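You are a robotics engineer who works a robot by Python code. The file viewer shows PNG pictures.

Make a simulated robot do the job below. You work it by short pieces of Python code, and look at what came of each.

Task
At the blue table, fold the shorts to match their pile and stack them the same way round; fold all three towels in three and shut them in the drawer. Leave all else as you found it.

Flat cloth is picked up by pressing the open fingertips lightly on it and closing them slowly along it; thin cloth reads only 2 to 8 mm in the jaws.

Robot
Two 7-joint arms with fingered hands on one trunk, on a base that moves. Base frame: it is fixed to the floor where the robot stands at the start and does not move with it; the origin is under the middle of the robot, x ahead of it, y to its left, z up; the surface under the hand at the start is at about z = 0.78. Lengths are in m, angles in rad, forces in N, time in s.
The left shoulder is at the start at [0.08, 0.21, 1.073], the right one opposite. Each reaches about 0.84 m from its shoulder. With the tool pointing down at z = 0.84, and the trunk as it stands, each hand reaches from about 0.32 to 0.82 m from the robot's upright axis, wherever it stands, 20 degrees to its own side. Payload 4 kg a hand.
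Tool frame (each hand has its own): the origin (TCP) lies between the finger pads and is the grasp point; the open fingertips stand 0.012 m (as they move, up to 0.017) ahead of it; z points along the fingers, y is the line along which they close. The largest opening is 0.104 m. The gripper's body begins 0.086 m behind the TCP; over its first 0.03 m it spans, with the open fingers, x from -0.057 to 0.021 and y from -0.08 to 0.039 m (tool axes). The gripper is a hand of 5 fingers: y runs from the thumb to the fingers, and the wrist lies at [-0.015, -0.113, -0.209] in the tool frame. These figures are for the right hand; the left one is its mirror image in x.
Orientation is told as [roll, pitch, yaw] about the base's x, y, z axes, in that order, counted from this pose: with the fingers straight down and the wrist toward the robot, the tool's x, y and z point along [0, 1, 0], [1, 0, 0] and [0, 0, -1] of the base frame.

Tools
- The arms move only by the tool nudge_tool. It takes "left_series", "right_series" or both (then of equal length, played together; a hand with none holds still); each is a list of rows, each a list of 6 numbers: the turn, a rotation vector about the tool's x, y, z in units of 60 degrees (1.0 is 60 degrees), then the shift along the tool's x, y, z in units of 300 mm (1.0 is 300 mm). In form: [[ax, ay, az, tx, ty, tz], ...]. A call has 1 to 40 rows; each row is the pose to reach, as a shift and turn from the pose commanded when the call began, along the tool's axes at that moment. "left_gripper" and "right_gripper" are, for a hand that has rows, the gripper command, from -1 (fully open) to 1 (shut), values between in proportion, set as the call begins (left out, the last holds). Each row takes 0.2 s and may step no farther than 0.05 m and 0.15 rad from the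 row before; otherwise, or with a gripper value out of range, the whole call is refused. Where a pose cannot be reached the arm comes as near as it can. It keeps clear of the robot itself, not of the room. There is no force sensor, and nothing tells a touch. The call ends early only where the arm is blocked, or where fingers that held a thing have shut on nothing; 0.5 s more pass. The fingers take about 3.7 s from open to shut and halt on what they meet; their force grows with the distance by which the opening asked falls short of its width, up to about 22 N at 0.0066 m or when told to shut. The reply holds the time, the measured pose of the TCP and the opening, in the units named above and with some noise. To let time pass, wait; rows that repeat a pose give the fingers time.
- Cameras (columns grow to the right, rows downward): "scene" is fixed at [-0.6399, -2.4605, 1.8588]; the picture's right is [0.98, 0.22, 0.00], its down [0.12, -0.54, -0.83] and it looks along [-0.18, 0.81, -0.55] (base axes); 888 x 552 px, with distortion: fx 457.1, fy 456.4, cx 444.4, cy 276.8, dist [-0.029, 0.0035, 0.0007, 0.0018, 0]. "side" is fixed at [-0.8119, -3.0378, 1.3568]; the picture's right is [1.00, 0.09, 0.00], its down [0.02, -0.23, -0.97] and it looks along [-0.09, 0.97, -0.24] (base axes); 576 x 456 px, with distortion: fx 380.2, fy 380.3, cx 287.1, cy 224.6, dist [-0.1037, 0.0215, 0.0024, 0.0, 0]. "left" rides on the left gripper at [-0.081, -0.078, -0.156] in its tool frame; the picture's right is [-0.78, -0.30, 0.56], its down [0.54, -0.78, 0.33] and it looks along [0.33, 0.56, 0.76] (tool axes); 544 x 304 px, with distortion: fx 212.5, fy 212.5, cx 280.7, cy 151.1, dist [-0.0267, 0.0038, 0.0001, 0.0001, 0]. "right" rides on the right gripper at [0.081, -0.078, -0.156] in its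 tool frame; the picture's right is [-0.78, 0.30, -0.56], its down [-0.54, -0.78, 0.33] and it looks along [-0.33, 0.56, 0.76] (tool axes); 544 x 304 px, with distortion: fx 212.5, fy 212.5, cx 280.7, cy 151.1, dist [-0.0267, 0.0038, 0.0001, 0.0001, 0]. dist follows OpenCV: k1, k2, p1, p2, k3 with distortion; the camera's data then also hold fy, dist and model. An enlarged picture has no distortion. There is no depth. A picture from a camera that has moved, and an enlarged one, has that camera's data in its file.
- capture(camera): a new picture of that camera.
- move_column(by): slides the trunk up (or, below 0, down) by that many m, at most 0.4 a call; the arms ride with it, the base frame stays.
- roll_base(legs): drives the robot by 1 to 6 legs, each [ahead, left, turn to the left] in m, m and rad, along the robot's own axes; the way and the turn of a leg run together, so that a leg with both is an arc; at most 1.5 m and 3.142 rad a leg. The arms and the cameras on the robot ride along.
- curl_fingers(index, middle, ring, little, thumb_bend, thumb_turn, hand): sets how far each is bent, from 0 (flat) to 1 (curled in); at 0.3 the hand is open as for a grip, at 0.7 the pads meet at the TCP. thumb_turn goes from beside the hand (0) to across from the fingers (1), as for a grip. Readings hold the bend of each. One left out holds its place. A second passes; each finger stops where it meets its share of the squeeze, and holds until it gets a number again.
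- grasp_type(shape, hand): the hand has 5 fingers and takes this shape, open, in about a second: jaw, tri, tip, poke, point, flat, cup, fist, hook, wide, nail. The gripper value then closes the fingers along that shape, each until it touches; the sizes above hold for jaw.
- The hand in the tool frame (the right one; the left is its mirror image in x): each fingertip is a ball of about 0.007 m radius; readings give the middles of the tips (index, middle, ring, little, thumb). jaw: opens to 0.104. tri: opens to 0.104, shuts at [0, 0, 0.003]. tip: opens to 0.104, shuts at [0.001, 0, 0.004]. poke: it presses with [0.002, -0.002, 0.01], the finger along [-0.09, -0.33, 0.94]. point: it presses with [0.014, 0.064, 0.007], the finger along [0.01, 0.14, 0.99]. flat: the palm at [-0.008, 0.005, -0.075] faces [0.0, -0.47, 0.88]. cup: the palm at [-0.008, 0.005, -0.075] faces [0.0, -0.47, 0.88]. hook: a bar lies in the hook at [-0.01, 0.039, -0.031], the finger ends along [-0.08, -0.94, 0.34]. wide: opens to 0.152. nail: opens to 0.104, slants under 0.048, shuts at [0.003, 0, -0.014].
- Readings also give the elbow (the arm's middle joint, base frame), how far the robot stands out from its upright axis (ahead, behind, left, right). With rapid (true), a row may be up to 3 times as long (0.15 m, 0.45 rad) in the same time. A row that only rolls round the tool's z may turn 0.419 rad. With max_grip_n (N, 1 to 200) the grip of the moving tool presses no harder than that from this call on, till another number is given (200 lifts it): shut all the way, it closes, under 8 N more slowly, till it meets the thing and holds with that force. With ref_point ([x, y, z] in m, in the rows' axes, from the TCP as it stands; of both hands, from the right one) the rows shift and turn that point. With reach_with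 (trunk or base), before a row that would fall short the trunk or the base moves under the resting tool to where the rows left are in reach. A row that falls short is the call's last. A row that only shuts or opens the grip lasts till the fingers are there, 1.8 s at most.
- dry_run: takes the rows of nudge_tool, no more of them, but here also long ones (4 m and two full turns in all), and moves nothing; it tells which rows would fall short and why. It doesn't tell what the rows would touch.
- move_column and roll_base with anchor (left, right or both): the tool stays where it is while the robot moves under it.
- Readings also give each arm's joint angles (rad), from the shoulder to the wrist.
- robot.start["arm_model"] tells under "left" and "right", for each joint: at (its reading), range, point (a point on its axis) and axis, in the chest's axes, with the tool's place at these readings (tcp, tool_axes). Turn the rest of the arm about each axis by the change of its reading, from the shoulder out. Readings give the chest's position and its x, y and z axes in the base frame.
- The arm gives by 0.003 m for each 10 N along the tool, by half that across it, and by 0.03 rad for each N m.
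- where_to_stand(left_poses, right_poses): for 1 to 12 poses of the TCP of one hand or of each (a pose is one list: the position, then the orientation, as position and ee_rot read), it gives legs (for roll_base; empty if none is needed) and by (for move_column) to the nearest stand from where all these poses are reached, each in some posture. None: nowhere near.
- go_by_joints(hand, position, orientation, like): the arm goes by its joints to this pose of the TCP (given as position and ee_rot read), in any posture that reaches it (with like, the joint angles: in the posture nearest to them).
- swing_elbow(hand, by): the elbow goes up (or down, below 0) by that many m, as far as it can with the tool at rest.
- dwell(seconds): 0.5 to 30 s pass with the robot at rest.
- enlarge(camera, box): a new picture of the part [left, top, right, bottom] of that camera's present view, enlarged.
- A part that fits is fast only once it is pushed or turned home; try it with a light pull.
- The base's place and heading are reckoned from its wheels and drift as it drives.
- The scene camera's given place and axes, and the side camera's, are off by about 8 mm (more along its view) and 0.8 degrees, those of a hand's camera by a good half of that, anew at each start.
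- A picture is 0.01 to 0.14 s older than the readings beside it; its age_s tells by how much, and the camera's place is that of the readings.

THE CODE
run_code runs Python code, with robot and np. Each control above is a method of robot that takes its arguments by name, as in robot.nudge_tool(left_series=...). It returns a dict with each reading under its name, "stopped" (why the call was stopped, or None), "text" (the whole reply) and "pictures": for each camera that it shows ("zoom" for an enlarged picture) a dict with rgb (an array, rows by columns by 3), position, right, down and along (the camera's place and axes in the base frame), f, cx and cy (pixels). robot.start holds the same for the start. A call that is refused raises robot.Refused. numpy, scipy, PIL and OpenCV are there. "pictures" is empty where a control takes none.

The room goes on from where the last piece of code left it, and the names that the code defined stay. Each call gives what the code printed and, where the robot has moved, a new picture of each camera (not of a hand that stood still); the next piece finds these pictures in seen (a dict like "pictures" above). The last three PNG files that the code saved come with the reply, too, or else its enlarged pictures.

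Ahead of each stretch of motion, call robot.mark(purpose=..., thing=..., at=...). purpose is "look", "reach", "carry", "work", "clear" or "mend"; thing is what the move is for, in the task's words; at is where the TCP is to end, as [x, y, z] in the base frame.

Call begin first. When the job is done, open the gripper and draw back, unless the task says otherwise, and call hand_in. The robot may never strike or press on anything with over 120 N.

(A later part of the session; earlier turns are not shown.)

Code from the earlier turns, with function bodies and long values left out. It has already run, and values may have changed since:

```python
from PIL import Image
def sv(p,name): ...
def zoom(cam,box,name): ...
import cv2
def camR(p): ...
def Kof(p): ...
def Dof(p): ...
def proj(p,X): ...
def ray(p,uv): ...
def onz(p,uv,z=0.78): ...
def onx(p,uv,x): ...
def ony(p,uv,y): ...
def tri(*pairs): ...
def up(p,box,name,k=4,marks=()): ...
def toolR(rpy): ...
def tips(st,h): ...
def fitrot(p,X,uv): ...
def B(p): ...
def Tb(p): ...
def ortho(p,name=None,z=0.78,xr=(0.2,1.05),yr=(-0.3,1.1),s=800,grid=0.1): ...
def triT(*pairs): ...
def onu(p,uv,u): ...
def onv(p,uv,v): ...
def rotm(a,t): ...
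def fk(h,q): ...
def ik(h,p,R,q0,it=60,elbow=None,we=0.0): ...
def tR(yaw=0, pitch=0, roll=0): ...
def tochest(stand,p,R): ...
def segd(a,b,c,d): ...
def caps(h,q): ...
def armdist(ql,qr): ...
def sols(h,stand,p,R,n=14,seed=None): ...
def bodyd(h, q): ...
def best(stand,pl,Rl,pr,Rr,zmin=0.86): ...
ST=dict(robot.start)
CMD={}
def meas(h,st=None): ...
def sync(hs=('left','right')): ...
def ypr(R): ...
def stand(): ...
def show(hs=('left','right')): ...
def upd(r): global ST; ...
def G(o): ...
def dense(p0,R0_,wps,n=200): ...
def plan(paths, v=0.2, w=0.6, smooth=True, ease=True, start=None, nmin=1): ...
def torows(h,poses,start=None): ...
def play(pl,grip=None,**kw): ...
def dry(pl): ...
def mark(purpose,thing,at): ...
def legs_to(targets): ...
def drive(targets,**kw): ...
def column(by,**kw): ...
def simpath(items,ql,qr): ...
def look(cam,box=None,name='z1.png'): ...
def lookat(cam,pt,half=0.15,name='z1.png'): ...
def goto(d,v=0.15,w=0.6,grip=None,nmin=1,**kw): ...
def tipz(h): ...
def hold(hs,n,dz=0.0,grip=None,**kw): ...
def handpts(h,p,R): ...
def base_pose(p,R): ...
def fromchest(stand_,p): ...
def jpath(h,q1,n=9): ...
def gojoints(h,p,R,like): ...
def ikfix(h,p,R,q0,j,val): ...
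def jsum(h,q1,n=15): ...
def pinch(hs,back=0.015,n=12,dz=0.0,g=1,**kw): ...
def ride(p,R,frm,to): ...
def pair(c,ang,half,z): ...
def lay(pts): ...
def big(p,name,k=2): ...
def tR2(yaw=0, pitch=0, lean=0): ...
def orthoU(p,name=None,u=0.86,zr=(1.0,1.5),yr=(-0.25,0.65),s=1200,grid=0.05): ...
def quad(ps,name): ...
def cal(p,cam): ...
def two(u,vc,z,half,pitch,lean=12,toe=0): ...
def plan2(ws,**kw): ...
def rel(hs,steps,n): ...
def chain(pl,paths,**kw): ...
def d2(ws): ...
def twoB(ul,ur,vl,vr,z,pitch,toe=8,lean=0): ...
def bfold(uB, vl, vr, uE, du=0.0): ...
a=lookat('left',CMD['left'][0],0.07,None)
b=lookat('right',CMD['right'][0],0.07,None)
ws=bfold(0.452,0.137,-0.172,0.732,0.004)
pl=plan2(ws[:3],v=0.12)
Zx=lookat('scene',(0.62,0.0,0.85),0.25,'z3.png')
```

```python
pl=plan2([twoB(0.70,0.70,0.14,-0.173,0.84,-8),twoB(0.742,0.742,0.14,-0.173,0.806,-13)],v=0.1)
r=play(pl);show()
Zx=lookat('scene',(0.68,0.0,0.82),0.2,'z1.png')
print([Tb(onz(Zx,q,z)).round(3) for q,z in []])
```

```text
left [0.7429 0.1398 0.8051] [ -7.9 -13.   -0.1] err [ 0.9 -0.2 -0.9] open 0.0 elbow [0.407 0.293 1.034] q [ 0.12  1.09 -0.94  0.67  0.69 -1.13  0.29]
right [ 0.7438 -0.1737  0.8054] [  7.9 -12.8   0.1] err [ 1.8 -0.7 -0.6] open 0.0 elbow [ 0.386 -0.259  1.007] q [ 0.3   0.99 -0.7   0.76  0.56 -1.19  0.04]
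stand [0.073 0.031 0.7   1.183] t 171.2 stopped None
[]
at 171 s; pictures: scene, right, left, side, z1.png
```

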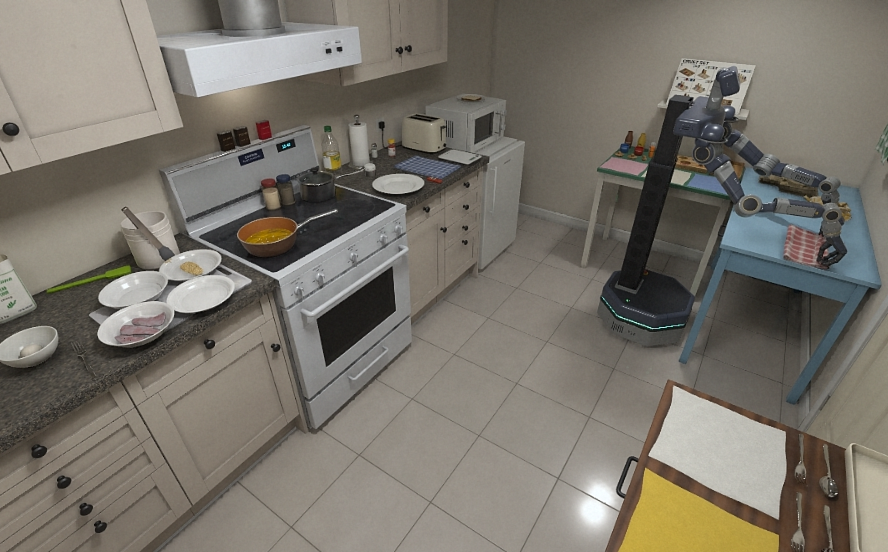

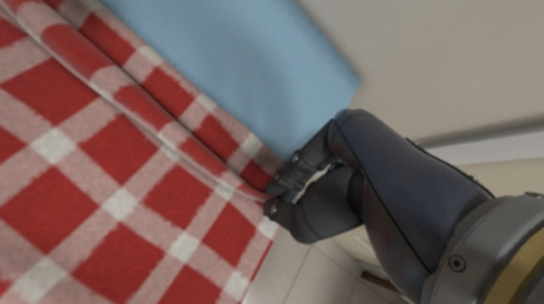

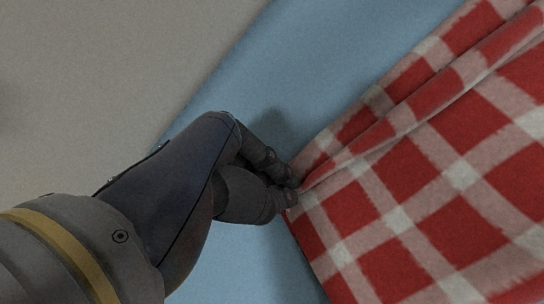

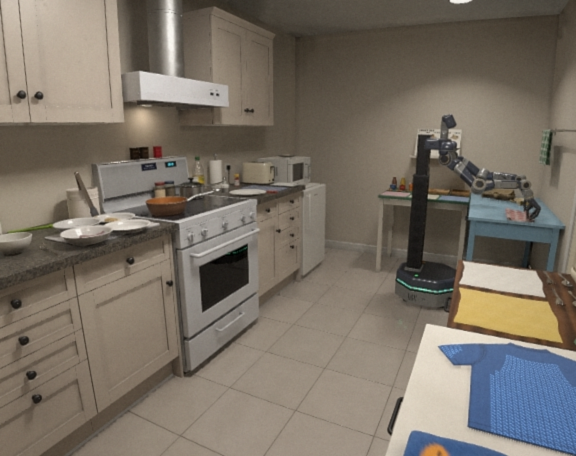

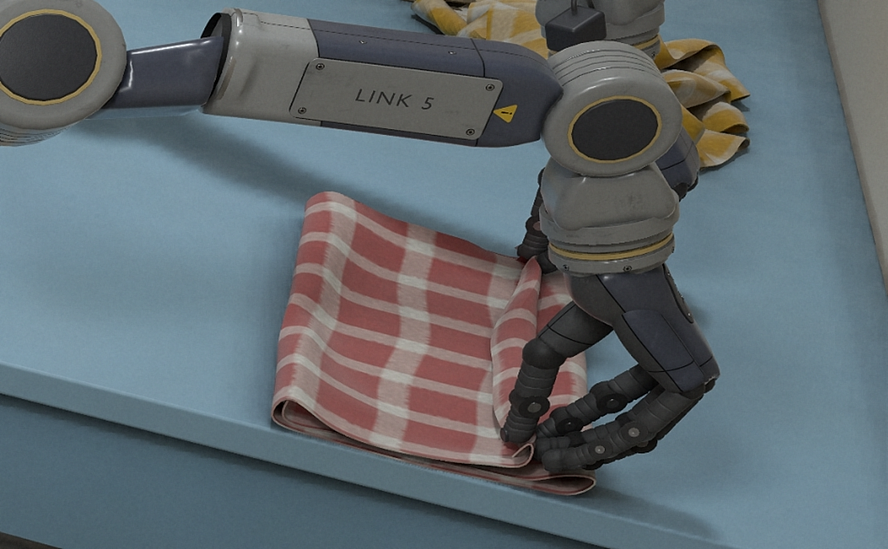

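```python
mark('clear','red towel',(0.79,0.14,0.83))
pl=plan2([twoB(0.749,0.749,0.14,-0.173,0.807,6)],v=0.1,w=0.33)
r=play(pl,grip={'left':G(0.034),'right':G(0.034)});show()
Zx=lookat('scene',(0.68,0.0,0.82),0.2,'z1.png')
```

```text
left [0.7503 0.1408 0.8064] [-7.9  5.9  0.2] err [ 1.3  0.8 -0.6] open 0.0353 elbow [0.361 0.331 0.987] q [ 0.31  0.89 -1.05  1.03  0.41 -0.89  0.49]
right [ 0.7504 -0.1744  0.8062] [ 7.9  5.9 -0.1] err [ 1.4 -1.4 -0.8] open 0.0334 elbow [ 0.328 -0.275  0.956] q [ 0.46  0.76 -0.75  1.08  0.44 -0.92  0.08]
stand [0.073 0.031 0.7   1.183] t 173.3 stopped None
at 173 s; pictures: scene, right, left, side, z1.png
```

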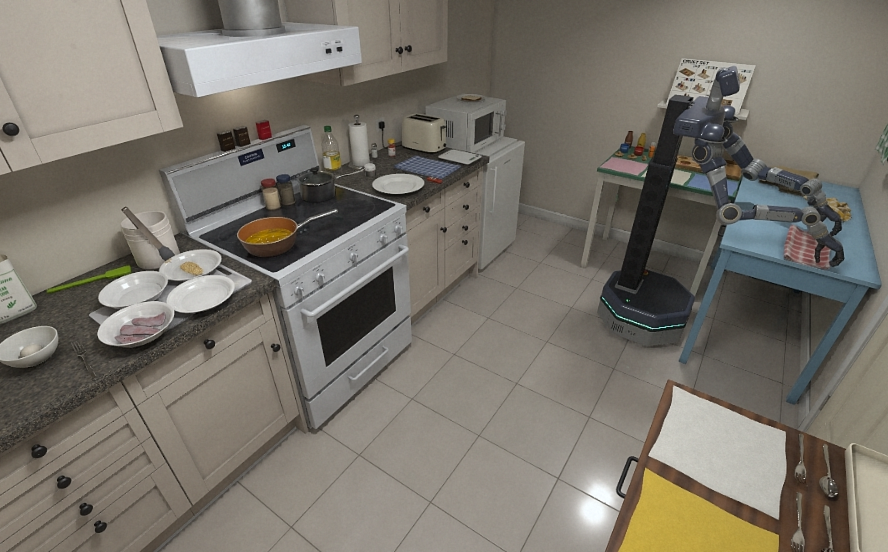

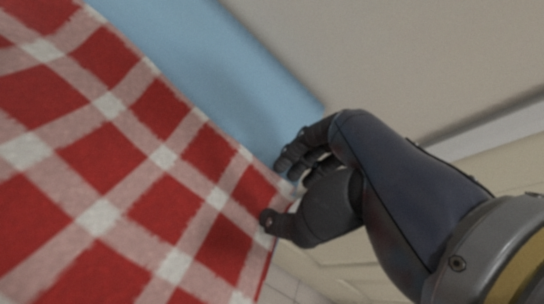

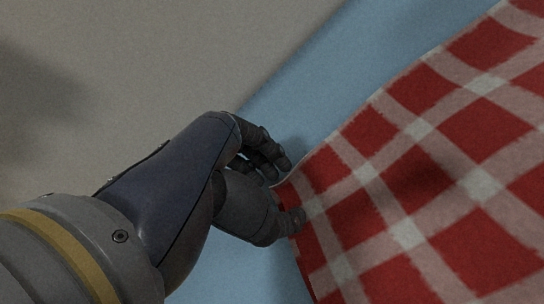

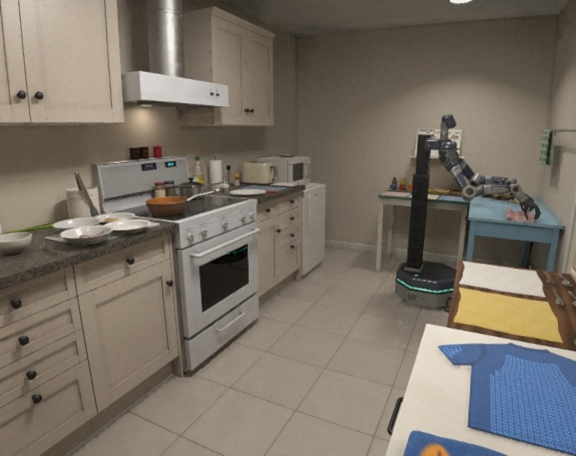

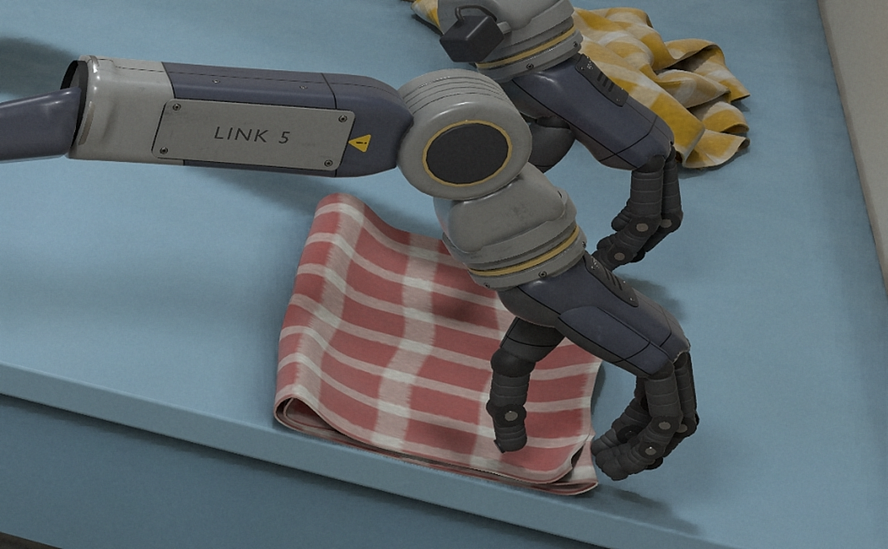

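```python
pl=plan2([twoB(0.765,0.765,0.14,-0.173,0.825,10),twoB(0.73,0.73,0.17,-0.14,0.90,16),twoB(0.68,0.68,0.24,-0.08,0.97,24)],v=0.18)
r=play(pl,grip={'left':G(0.04),'right':G(0.04)});show()
Zx=lookat('scene',(0.68,-0.05,0.80),0.17,'z1.png')
ortho(look('right',name=None),'o2.png',z=0.788,xr=(0.5,0.9),yr=(-0.3,0.25),s=1400,grid=0.05)
ortho(look('left',name=None),'o3.png',z=0.788,xr=(0.5,0.9),yr=(-0.3,0.25),s=1400,grid=0.05);
```

```text
left [0.681  0.2396 0.9702] [-8.1 23.9  0.1] err [ 1.  -0.4  0.2] open 0.0403 elbow [0.27  0.409 0.963] q [ 0.85  0.78 -1.06  1.76  0.44 -1.04  0.33]
right [ 0.6817 -0.0806  0.9693] [ 8.  23.8  0. ] err [ 1.7 -0.6 -0.7] open 0.0386 elbow [ 0.3   -0.258  0.931] q [ 0.44  0.62 -0.78  1.77  0.12 -1.18  0.38]
stand [0.073 0.031 0.7   1.183] t 176.0 stopped None
at 176 s; pictures: scene, right, left, side, z1.png, o2.png, o3.png
```

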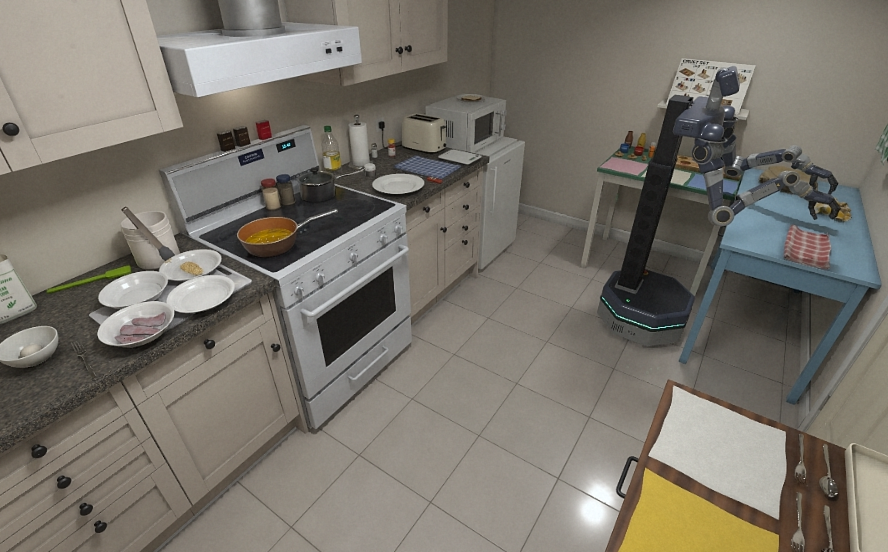

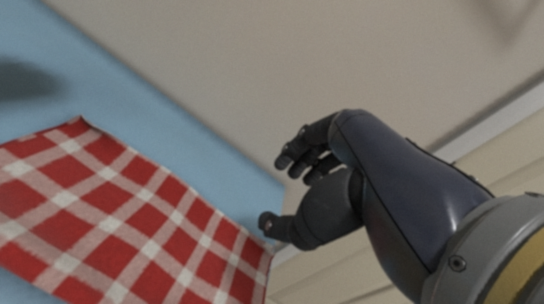

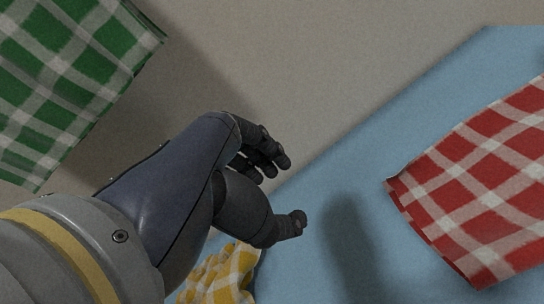

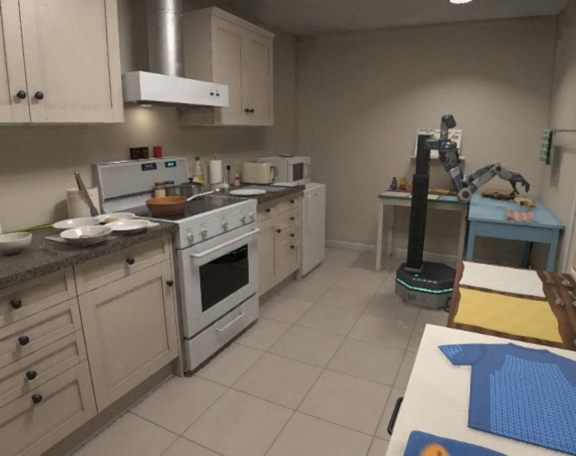

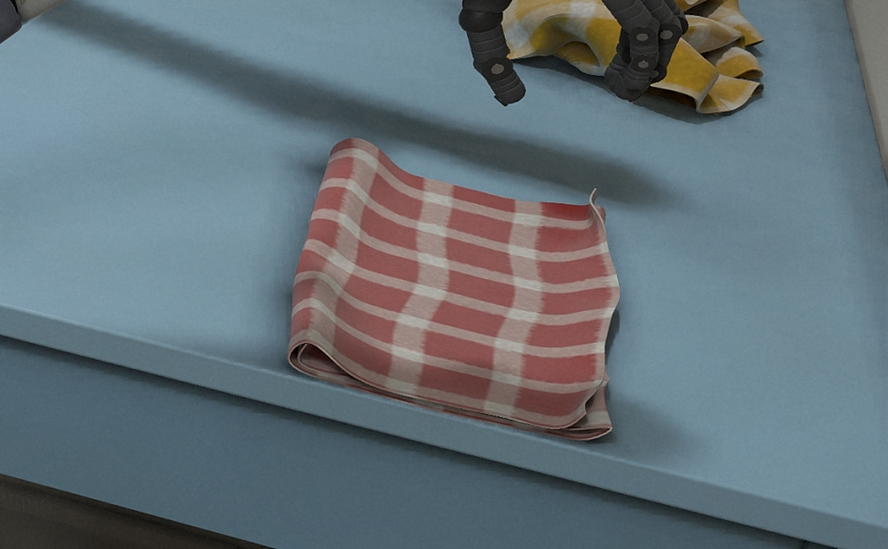

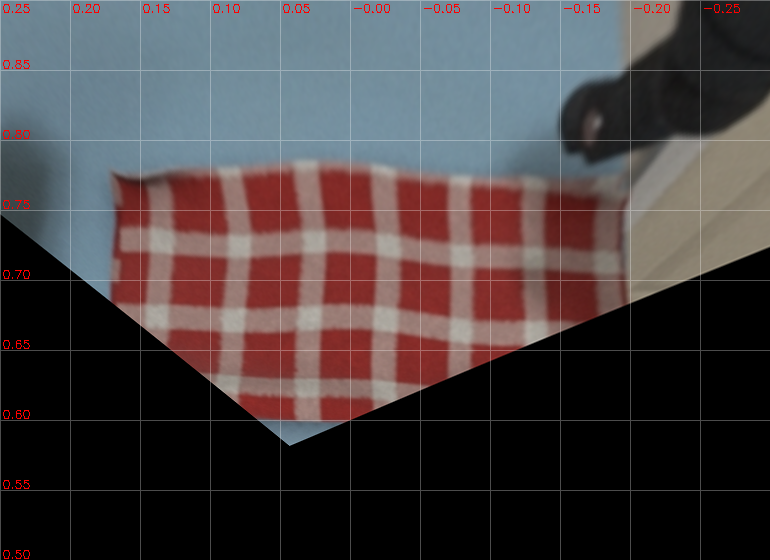

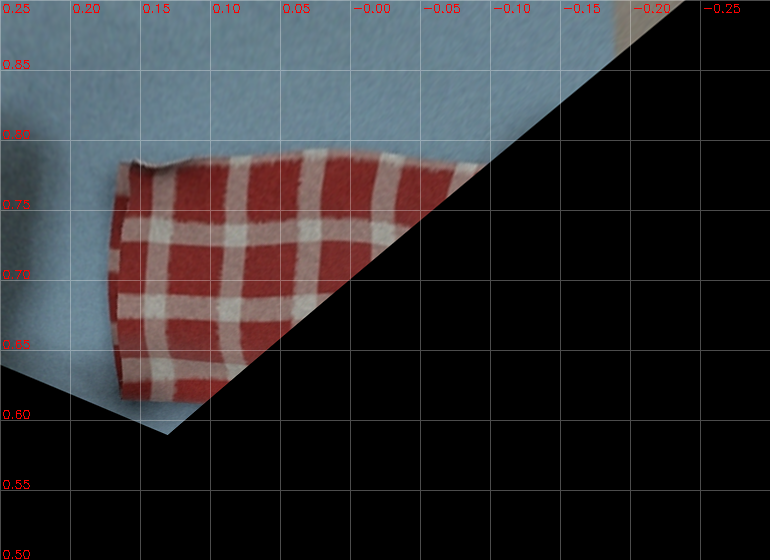

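```python
Zx=look('scene',[780,243,835,277],'z1.png');Zy=lookat('side',(0.68,-0.2,0.79),0.12,'z2.png')
up(Zx,[0,100,888,420],'a.png',1)
X=np.stack(np.meshgrid(np.linspace(0.55,0.82,1080),[-0.205],np.linspace(0.84,0.76,320),indexing='ij'),-1)[:,0].transpose(1,0,2)
uv=proj(Zx,B(X)).astype(np.float32)
im=cv2.remap(np.asarray(Zx['rgb']).astype(np.uint8),uv[...,0],uv[...,1],cv2.INTER_CUBIC)
for k,u in enumerate(np.arange(0.56,0.82,0.02)): cv2.putText(im,f'|{u:.2f}',(int((u-0.55)*4000),15),0,0.4,(255,0,0),1)
Image.fromarray(im).save('a.png')
```

```text
at 176 s; pictures: z1.png, z2.png, a.png
```

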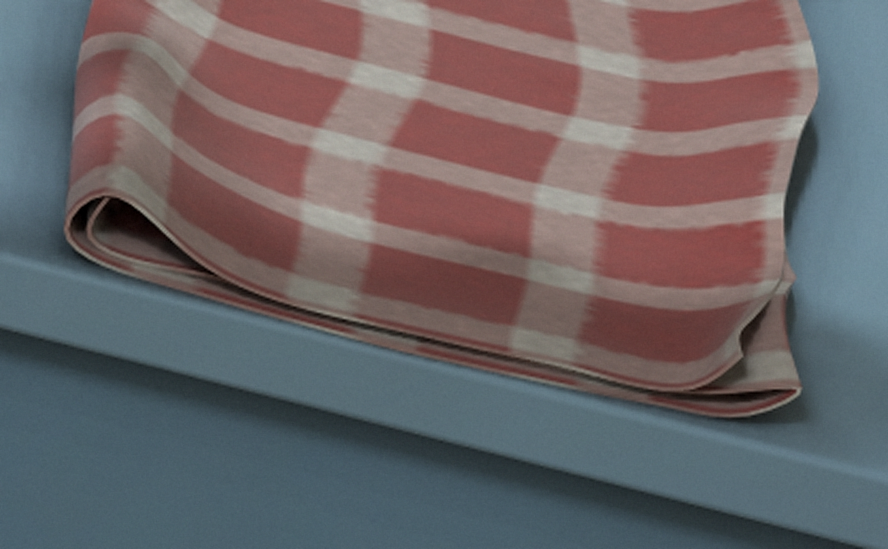

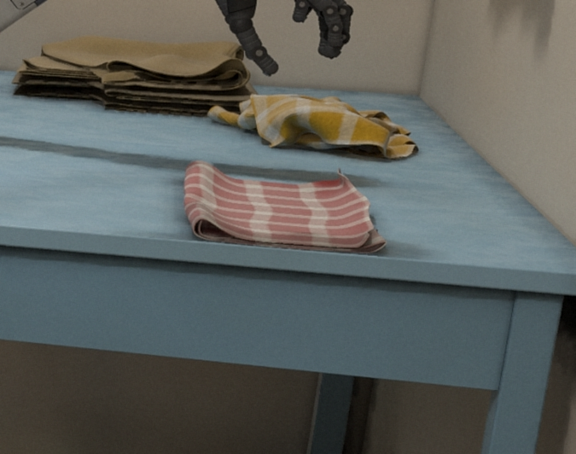

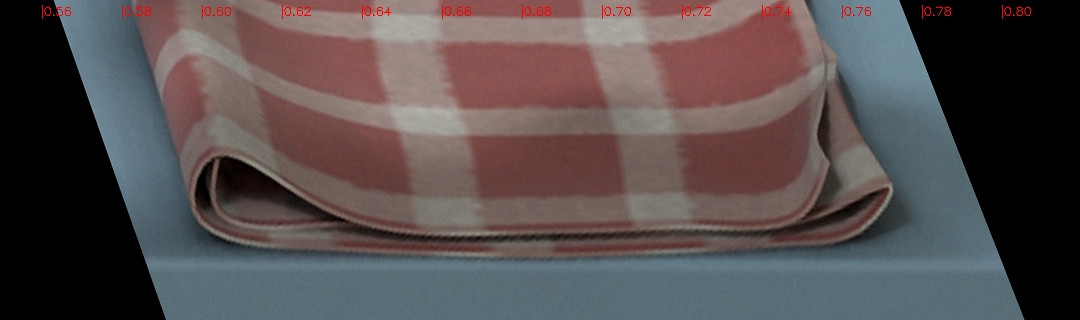

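```python
mark('reach','green towel',(0.85,0.58,1.165))
F_=(0.225,0.155,0,1.183)
sl=ride((0.745,0.56,1.115),tR(8,65,-4),F_,stand());sr=ride((0.745,0.27,1.115),tR(8,65,8),F_,stand())
pl=plan({'left':[sl],'right':[sr]},v=0.25,w=0.7)
t=dry(pl);print(t[:100])
r=play(pl);show()
if not r.get('stopped') and min(ST['left_elbow'][2],ST['right_elbow'][2])>0.875:
    r=drive([(0.225,0.155,0)]);show()
    RL=look('left',name=None);RR=look('right',name=None)
    orthoU(RL,'o1.png',yr=(0.1,0.8));orthoU(RR,'o2.png',yr=(0.1,0.8))
```

```text
every row is in reach
left fingertips at the last pose, as now bent (base frame): [[0.723, 0.186, 1.
left [0.5895 0.4416 1.115 ] [ 8.2 65.  -3.7] err [ 1.5 -1.2  0.1] open 0.0403 elbow [0.115 0.382 0.92 ] q [ 1.68  0.52 -1.14  2.01  1.02 -0.41 -0.34]
right [0.5933 0.1528 1.1136] [ 9.  65.2  7.7] err [ 1.7  0.  -1.3] open 0.0386 elbow [ 0.311 -0.169  0.927] q [-0.15  0.58 -0.93  1.81 -0.94 -1.01  1.12]
stand [0.073 0.031 0.7   1.184] t 178.6 stopped None
left [0.7451 0.5597 1.1148] [ 8.  64.8 -3.9] err [0. 0. 0.] open 0.0403 elbow [0.271 0.503 0.92 ] q [ 1.68  0.52 -1.13  2.01  1.01 -0.42 -0.34]
right [0.7465 0.2693 1.1142] [ 8.4 65.2  7.7] err [0. 0. 0.] open 0.0386 elbow [ 0.462 -0.049  0.926] q [-0.14  0.58 -0.93  1.82 -0.94 -1.    1.11]
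stand [0.225 0.154 0.3   1.184] t 180.8 stopped None
at 181 s; pictures: scene, right, left, side, o1.png, o2.png
```

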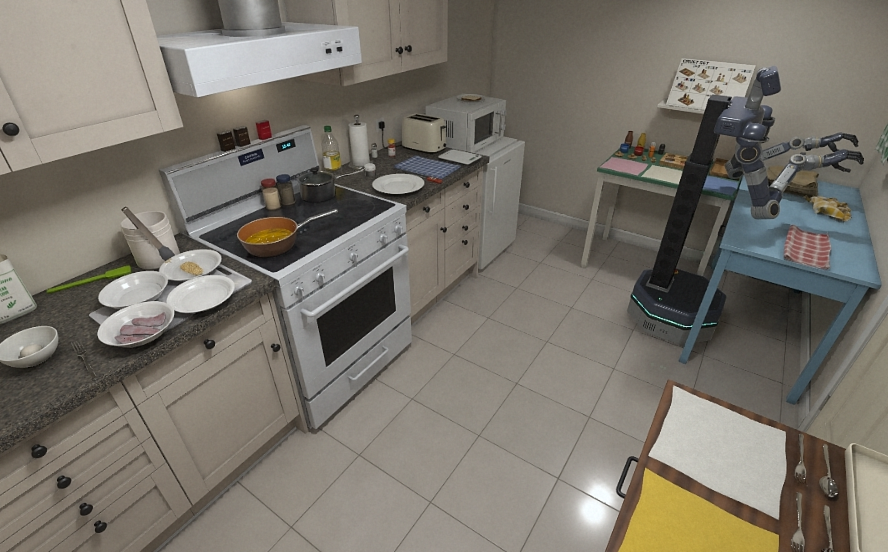

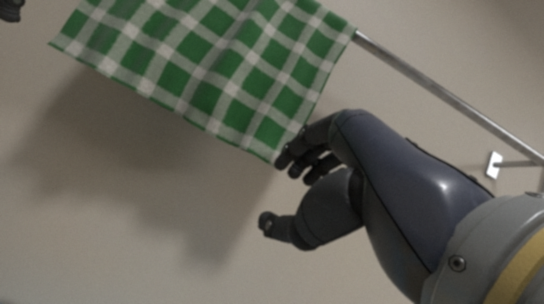

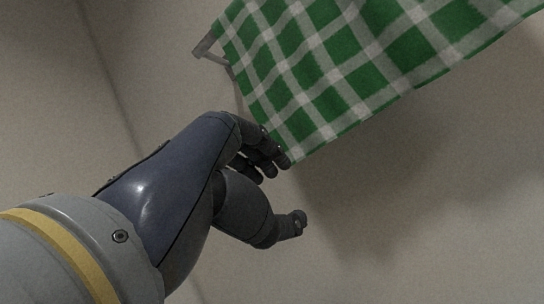

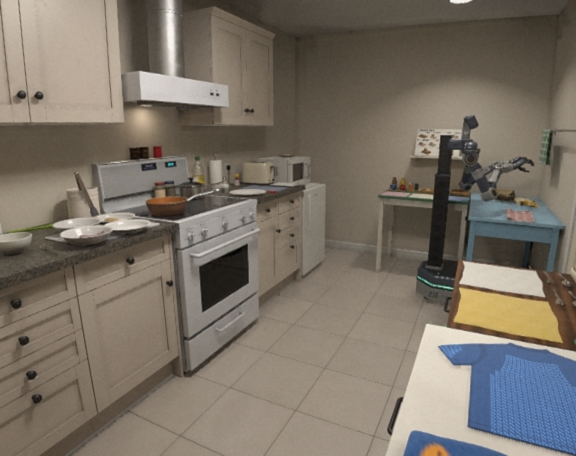

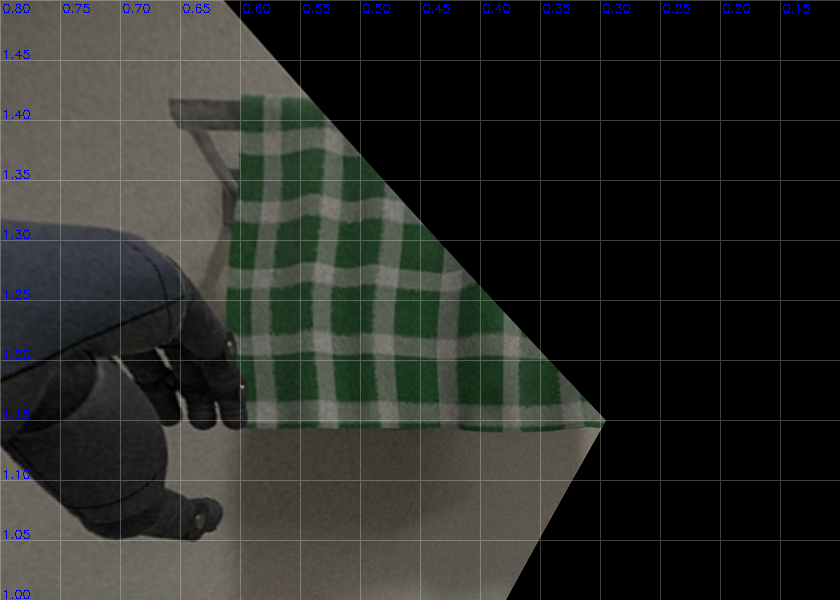

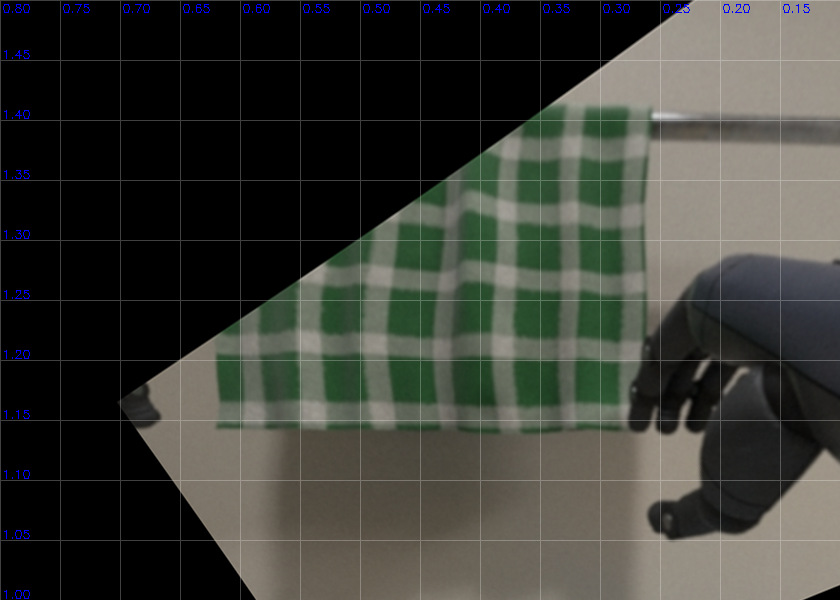

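```python
print(triT((RL,(297,155)),(RR,(61,39))),triT((RL,(330,133)),(RR,(107,66))))
pl=plan({'left':[((0.79,0.577,1.122),tR(8,98,-5)),((0.838,0.588,1.128),tR(8,124,-6))],
         'right':[((0.797,0.277,1.122),tR(6,98,11)),((0.845,0.283,1.128),tR(5,126,14))]},v=0.15,w=0.6)
t=dry(pl);print(t[:300])
if t.startswith('every'):
    r=play(pl);show()
    print(Tb(tips(ST,'left')).round(3),Tb(tips(ST,'right')).round(3))
    a=lookat('left',CMD['left'][0]+[0,0,0.015],0.07,None);b=lookat('right',CMD['right'][0]+[0,0,0.015],0.07,None);quad([a,b],'q.png')
    Zr2=lookat('side',(0.85,0.43,1.14),0.16,'z2.png')
```

```text
(array([0.813, 0.561, 1.148]), array([0.0026, 0.0026])) (array([0.833, 0.518, 1.15 ]), array([0.0011, 0.0011]))
every row is in reach
left fingertips at the last pose, as now bent (base frame): [[0.982, 0.237, 1.152], [0.987, 0.253, 1.153], [0.989, 0.271, 1.153], [0.983, 0.288, 1.149], [1.013, 0.236, 1.107]]
right fingertips at the last pose, as now bent (base frame): [[0.878, -0.036, 1.151], [0.877, -0.052, 
left [0.8382 0.5877 1.128 ] [-172.1   55.7  174.3] err [ 0.2 -0.3 -0. ] open 0.0403 elbow [0.471 0.448 0.947] q [ 0.48  0.73  0.11  0.68  2.86 -1.47 -2.66]
right [0.8451 0.2835 1.128 ] [-174.4   54.  -166.3] err [ 0.1  0.5 -0. ] open 0.0386 elbow [0.55  0.012 1.021] q [-0.35  1.02 -1.16  0.36 -2.14 -1.61  2.7 ]
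stand [0.225 0.154 0.3   1.184] t 183.4 stopped None
[[0.826 0.579 1.153]
 [0.826 0.596 1.153]
 [0.822 0.614 1.153]
 [0.809 0.627 1.149]
 [0.856 0.59  1.108]] [[0.83  0.289 1.152]
 [0.835 0.273 1.154]
 [0.836 0.255 1.154]
 [0.831 0.237 1.151]
 [0.864 0.286 1.107]]
tile 544 307
at 183 s; pictures: scene, right, left, side, q.png, z2.png
```

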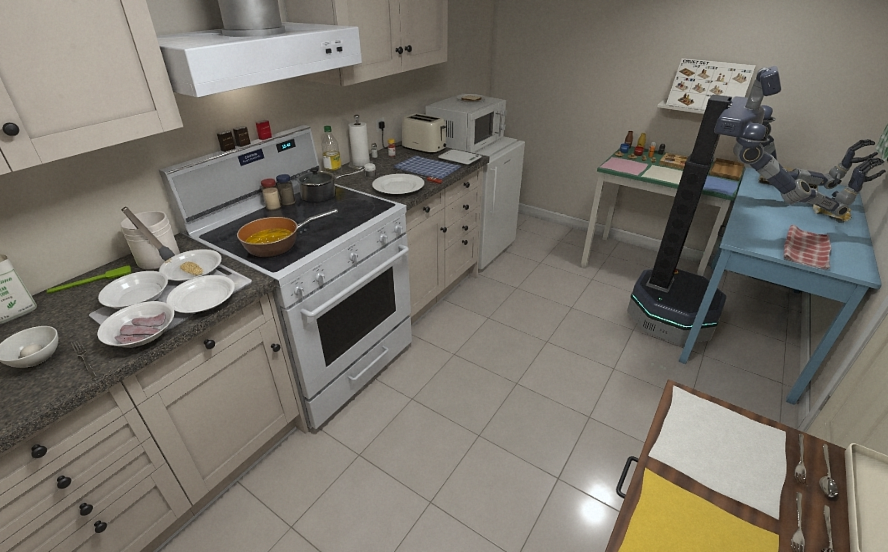

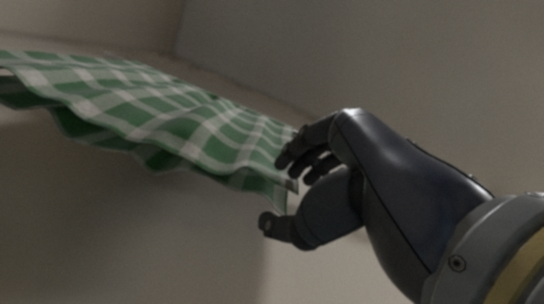

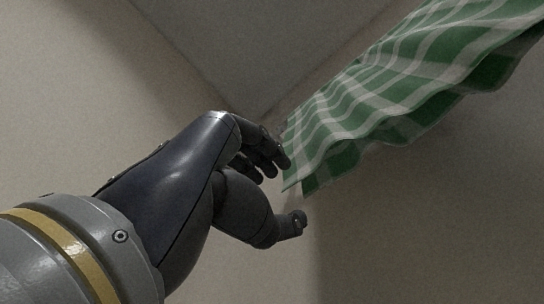

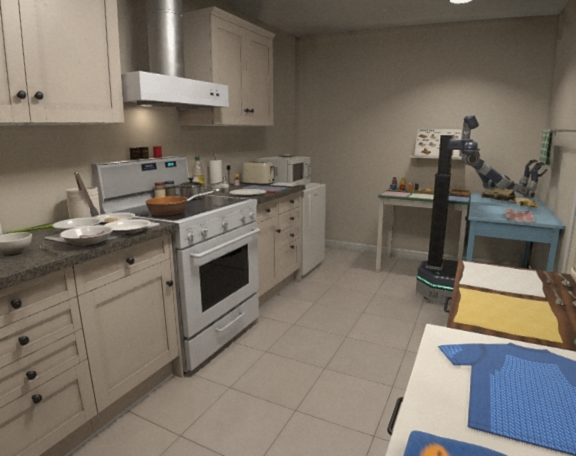

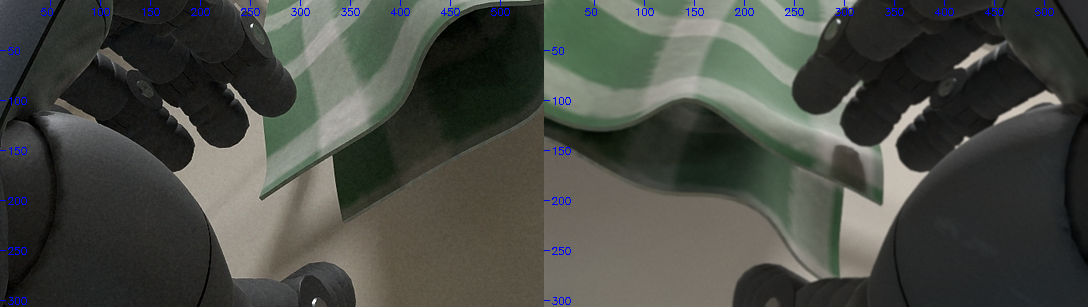

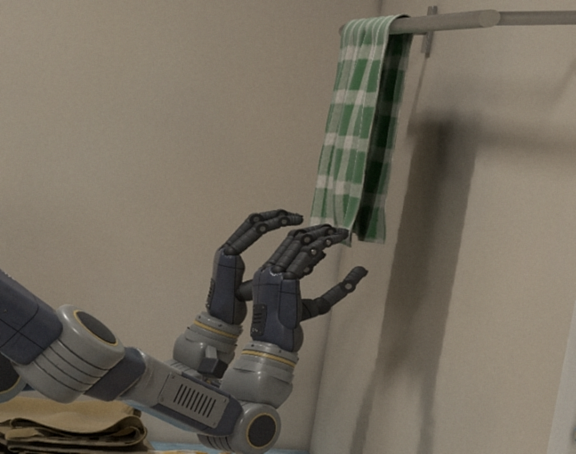

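```python
for q in [(260,199),(300,175),(350,145),(400,108)]: print('L front',Tb(onz(a,q,1.143)).round(3))
for q in [(344,221),(400,188),(460,155)]: print('L back',Tb(onz(a,q,1.147)).round(3))
for q in [(337,205),(290,175),(240,153),(190,120)]: print('R front',Tb(onz(b,q,1.141)).round(3))
for q in [(292,280),(250,255),(210,208)]: print('R back',Tb(onz(b,q,1.143)).round(3))
print(triT((a,(260,199)),(RR,(49,44))),triT((b,(337,205)),(Zr2,(350,246))),triT((b,(292,280)),(Zr2,(384,243))))
```

```text
L front [0.846 0.6   1.143]
L front [0.847 0.587 1.143]
L front [0.848 0.572 1.143]
L front [0.848 0.555 1.143]
L back [0.869 0.59  1.147]
L back [0.87  0.572 1.147]
L back [0.872 0.553 1.147]
R front [0.852 0.263 1.141]
R front [0.848 0.277 1.141]
R front [0.847 0.292 1.141]
R front [0.843 0.307 1.141]
R back [0.88  0.264 1.143]
R back [0.877 0.277 1.143]
R back [0.867 0.293 1.143]
(array([0.845, 0.6  , 1.142]), array([0.0007, 0.0007])) (array([0.852, 0.263, 1.138]), array([0.0022, 0.0022])) (array([0.885, 0.262, 1.143]), array([0.0036, 0.0036]))
at 183 s; pictures: none, as the robot has not moved
```

```python
pl=plan({'left':[((0.841,0.581,1.148),None),((0.841,0.58,1.169),None)],
         'right':[((0.843,0.283,1.147),None),((0.843,0.283,1.167),None)]},v=0.05)
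t=dry(pl);print(t[:300])
r=play(pl);show()
a=lookat('left',CMD['left'][0],0.07,None);b=lookat('right',CMD['right'][0],0.07,None);quad([a,b],'q.png')
pl=plan({'left':[((0.795,0.58,1.18),tR(7,115,-8)),((0.715,0.583,1.262),tR(4,92,-10)),((0.66,0.585,1.35),tR(0,68,-10))],
         'right':[((0.797,0.281,1.178),tR(5,116,14)),((0.715,0.278,1.26),tR(3,93,13)),((0.66,0.276,1.35),tR(0,68,12))]},v=0.2)
print(dry(pl)[:400])
```

```text
every row is in reach
left fingertips at the last pose, as now bent (base frame): [[0.982, 0.229, 1.193], [0.987, 0.245, 1.194], [0.989, 0.262, 1.194], [0.983, 0.279, 1.19], [1.013, 0.228, 1.148]]
right fingertips at the last pose, as now bent (base frame): [[0.877, -0.035, 1.19], [0.875, -0.052, 1.
left [0.8411 0.5805 1.1686] [-172.1   56.   174.3] err [ 0.1  0.5 -0.4] open 0.0403 elbow [0.483 0.425 0.949] q [ 0.36  0.74  0.33  0.84  2.7  -1.35 -2.57]
right [0.8434 0.2832 1.1665] [-174.7   54.2 -166.2] err [ 0.4  0.2 -0.5] open 0.0386 elbow [ 0.557 -0.012  1.024] q [-0.25  1.03 -1.17  0.57 -2.15 -1.48  2.62]
stand [0.225 0.154 0.3   1.184] t 185.4 stopped None
tile 544 307
every row is in reach
left fingertips at the last pose, as now bent (base frame): [[0.838, 0.292, 1.374], [0.846, 0.307, 1.373], [0.852, 0.323, 1.374], [0.851, 0.341, 1.379], [0.821, 0.305, 1.323]]
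right fingertips at the last pose, as now bent (base frame): [[0.729, 0.016, 1.374], [0.726, 0.0, 1.373], [0.72, -0.016, 1.374], [0.707, -0.03, 1.379], [0.708, 0.018, 1.323]]
at 186 s; pictures: scene, right, left, side, q.png
```

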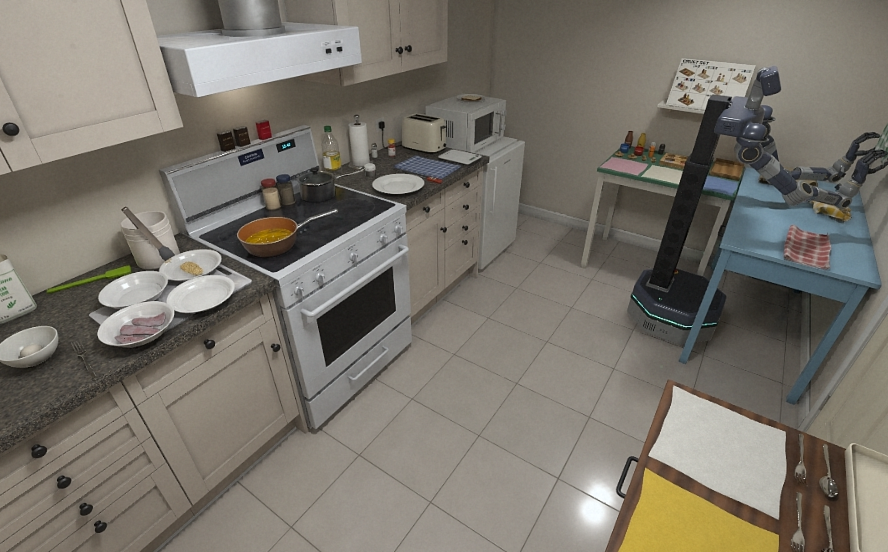

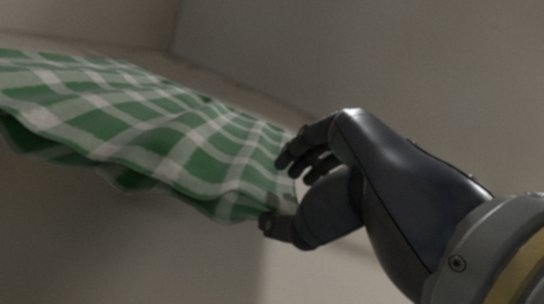

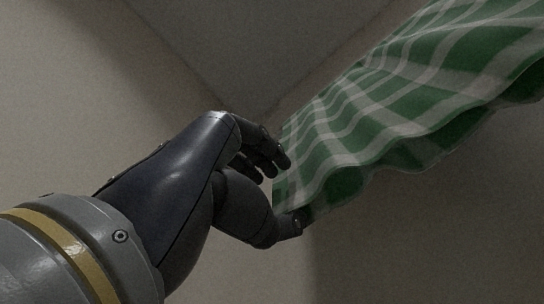

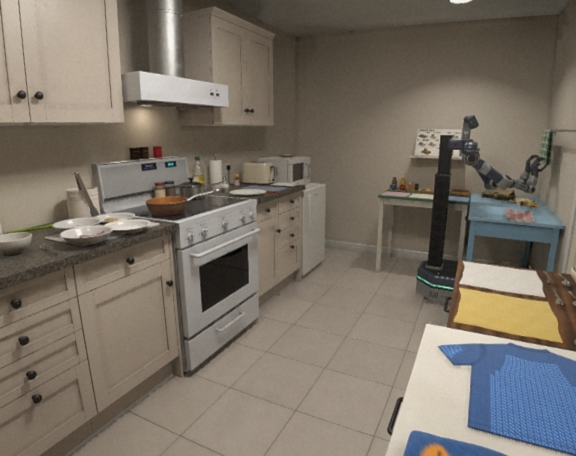

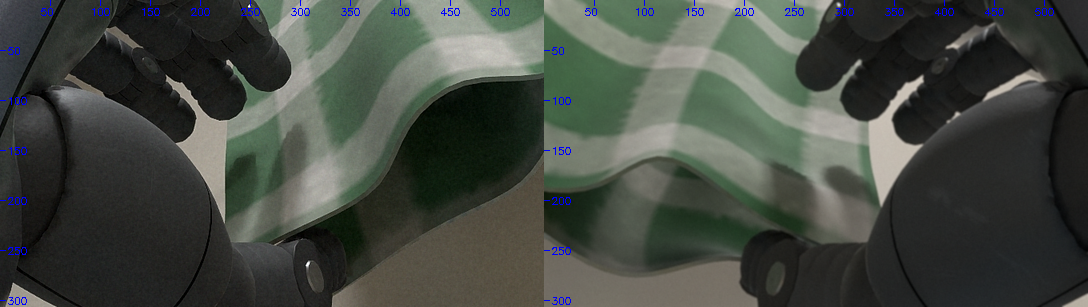

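```python
r=hold(['left','right'],8,dz=0.002,grip={'left':1,'right':1})
a=lookat('left',CMD['left'][0],0.07,None);b=lookat('right',CMD['right'][0],0.07,None);quad([a,b],'q.png')
mark('carry','green towel',(0.33,0.52,1.35))
pl=plan({'left':[((0.795,0.58,1.18),tR(7,115,-8)),((0.715,0.583,1.262),tR(4,92,-10)),((0.66,0.585,1.35),tR(0,68,-10))],
         'right':[((0.797,0.281,1.178),tR(5,116,14)),((0.715,0.278,1.26),tR(3,93,13)),((0.66,0.276,1.35),tR(0,68,12))]},v=0.2)
r=play(pl);show()
Zy=lookat('side',(0.7,0.43,1.25),0.35,'z1.png')
```

```text
tile 544 307
left [0.6603 0.5851 1.3493] [  0.4  68.1 -10.4] err [ 0.3  0.1 -0.7] open 0.0 elbow [0.42  0.591 1.023] q [ 1.1   1.07  0.05  1.86  1.33 -1.29 -0.15]
right [0.659  0.2757 1.3502] [-0.1 67.9 12.1] err [-1.  -0.3  0.2] open 0.0 elbow [0.526 0.107 1.059] q [-0.67  1.2  -0.55  1.86 -0.76 -1.54  0.55]
stand [0.225 0.154 0.3   1.184] t 191.3 stopped None
at 192 s; pictures: scene, right, left, side, q.png, z1.png
```

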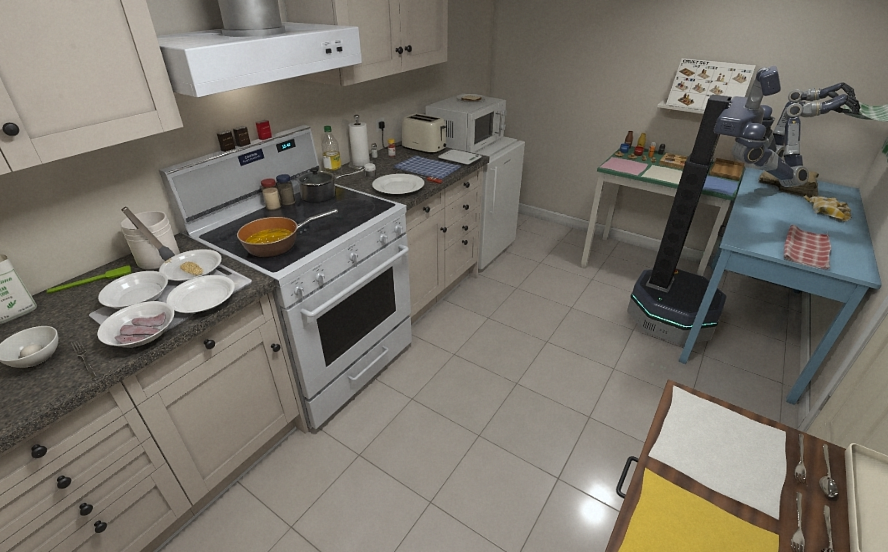

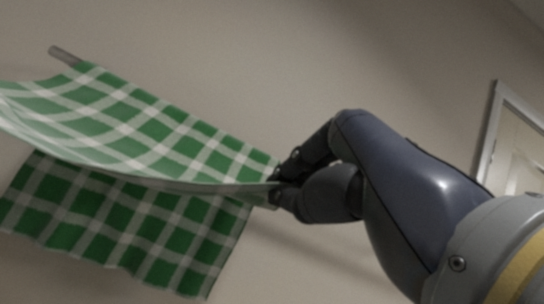

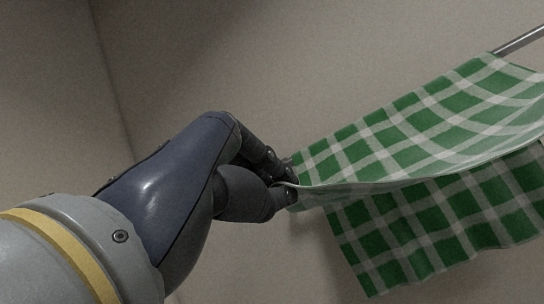

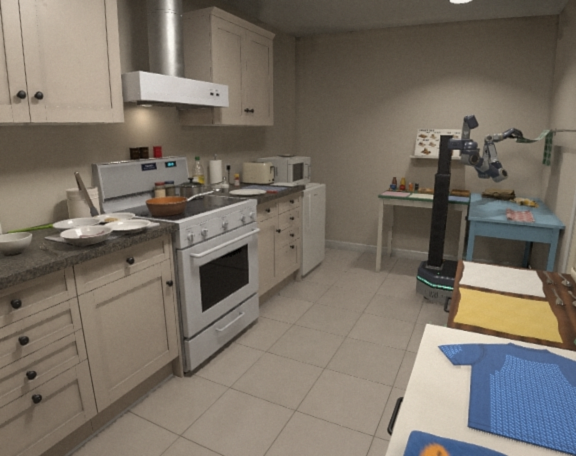

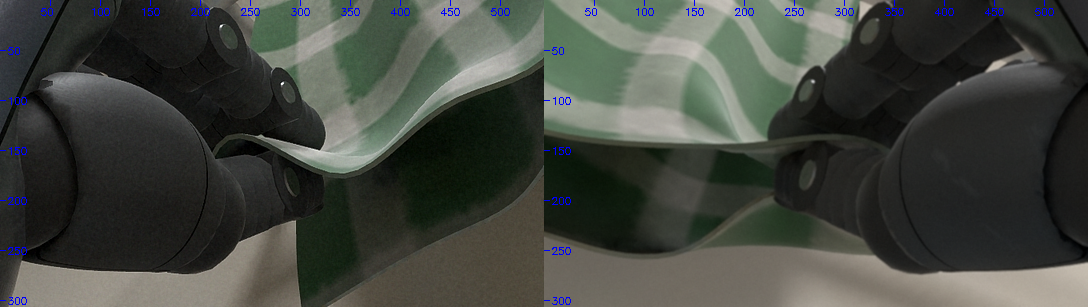

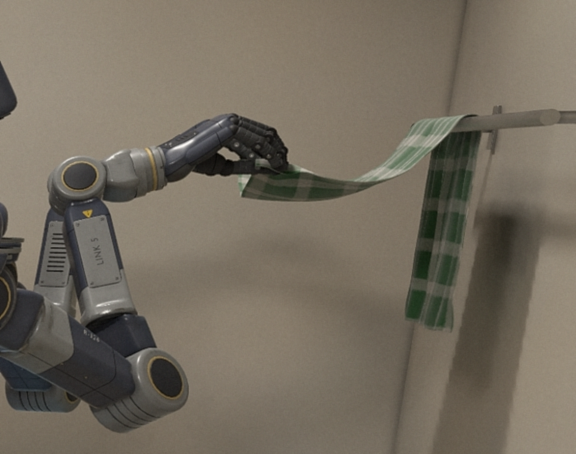

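```python
r=drive([(-0.10,0.154,0.3)]);show()
pl=plan2([two(0.345,0.358,1.345,0.160,60)],v=0.06,w=0.3)
t=dry(pl);print(t[:200])
if t.startswith('every') and not r.get('stopped'):
    r=play(pl);show()
    Zy=lookat('side',(0.35,0.35,1.05),0.45,'z2.png');Zx=lookat('scene',(0.4,0.35,1.03),0.55,'z3.png')
```

```text
left [0.3297 0.5891 1.3498] [  0.9  68.3 -10.4] err [0. 0. 0.] open 0.0 elbow [0.091 0.593 1.023] q [ 1.1   1.07  0.05  1.86  1.33 -1.28 -0.15]
right [0.331  0.2799 1.3504] [ 0.4 68.  12.2] err [0. 0. 0.] open 0.0 elbow [0.201 0.11  1.059] q [-0.67  1.2  -0.55  1.86 -0.76 -1.54  0.55]
stand [-0.097  0.153  0.64   1.184] t 195.5 stopped None
every row is in reach
left fingertips at the last pose, as now bent (base frame): [[0.514, 0.347, 1.348], [0.519, 0.364, 1.34], [0.527, 0.378, 1.341], [0.526, 0.397, 1.348], [0.511, 0.355, 1.339]]
rig
left [0.3463 0.5179 1.3446] [ -0.2  60.1 -11.7] err [ 1.3 -0.1 -0.4] open 0.0 elbow [0.109 0.6   1.049] q [ 1.05  1.17 -0.06  1.97  1.2  -1.39  0.12]
right [0.346  0.1979 1.3443] [ 0.  60.3 11.7] err [ 1.  -0.1 -0.7] open 0.0 elbow [0.216 0.096 1.068] q [-0.59  1.23 -0.37  2.03 -0.58 -1.7   0.34]
stand [-0.097  0.153  0.64   1.184] t 197.8 stopped None
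at 199 s; pictures: scene, right, left, side, z2.png, z3.png
```

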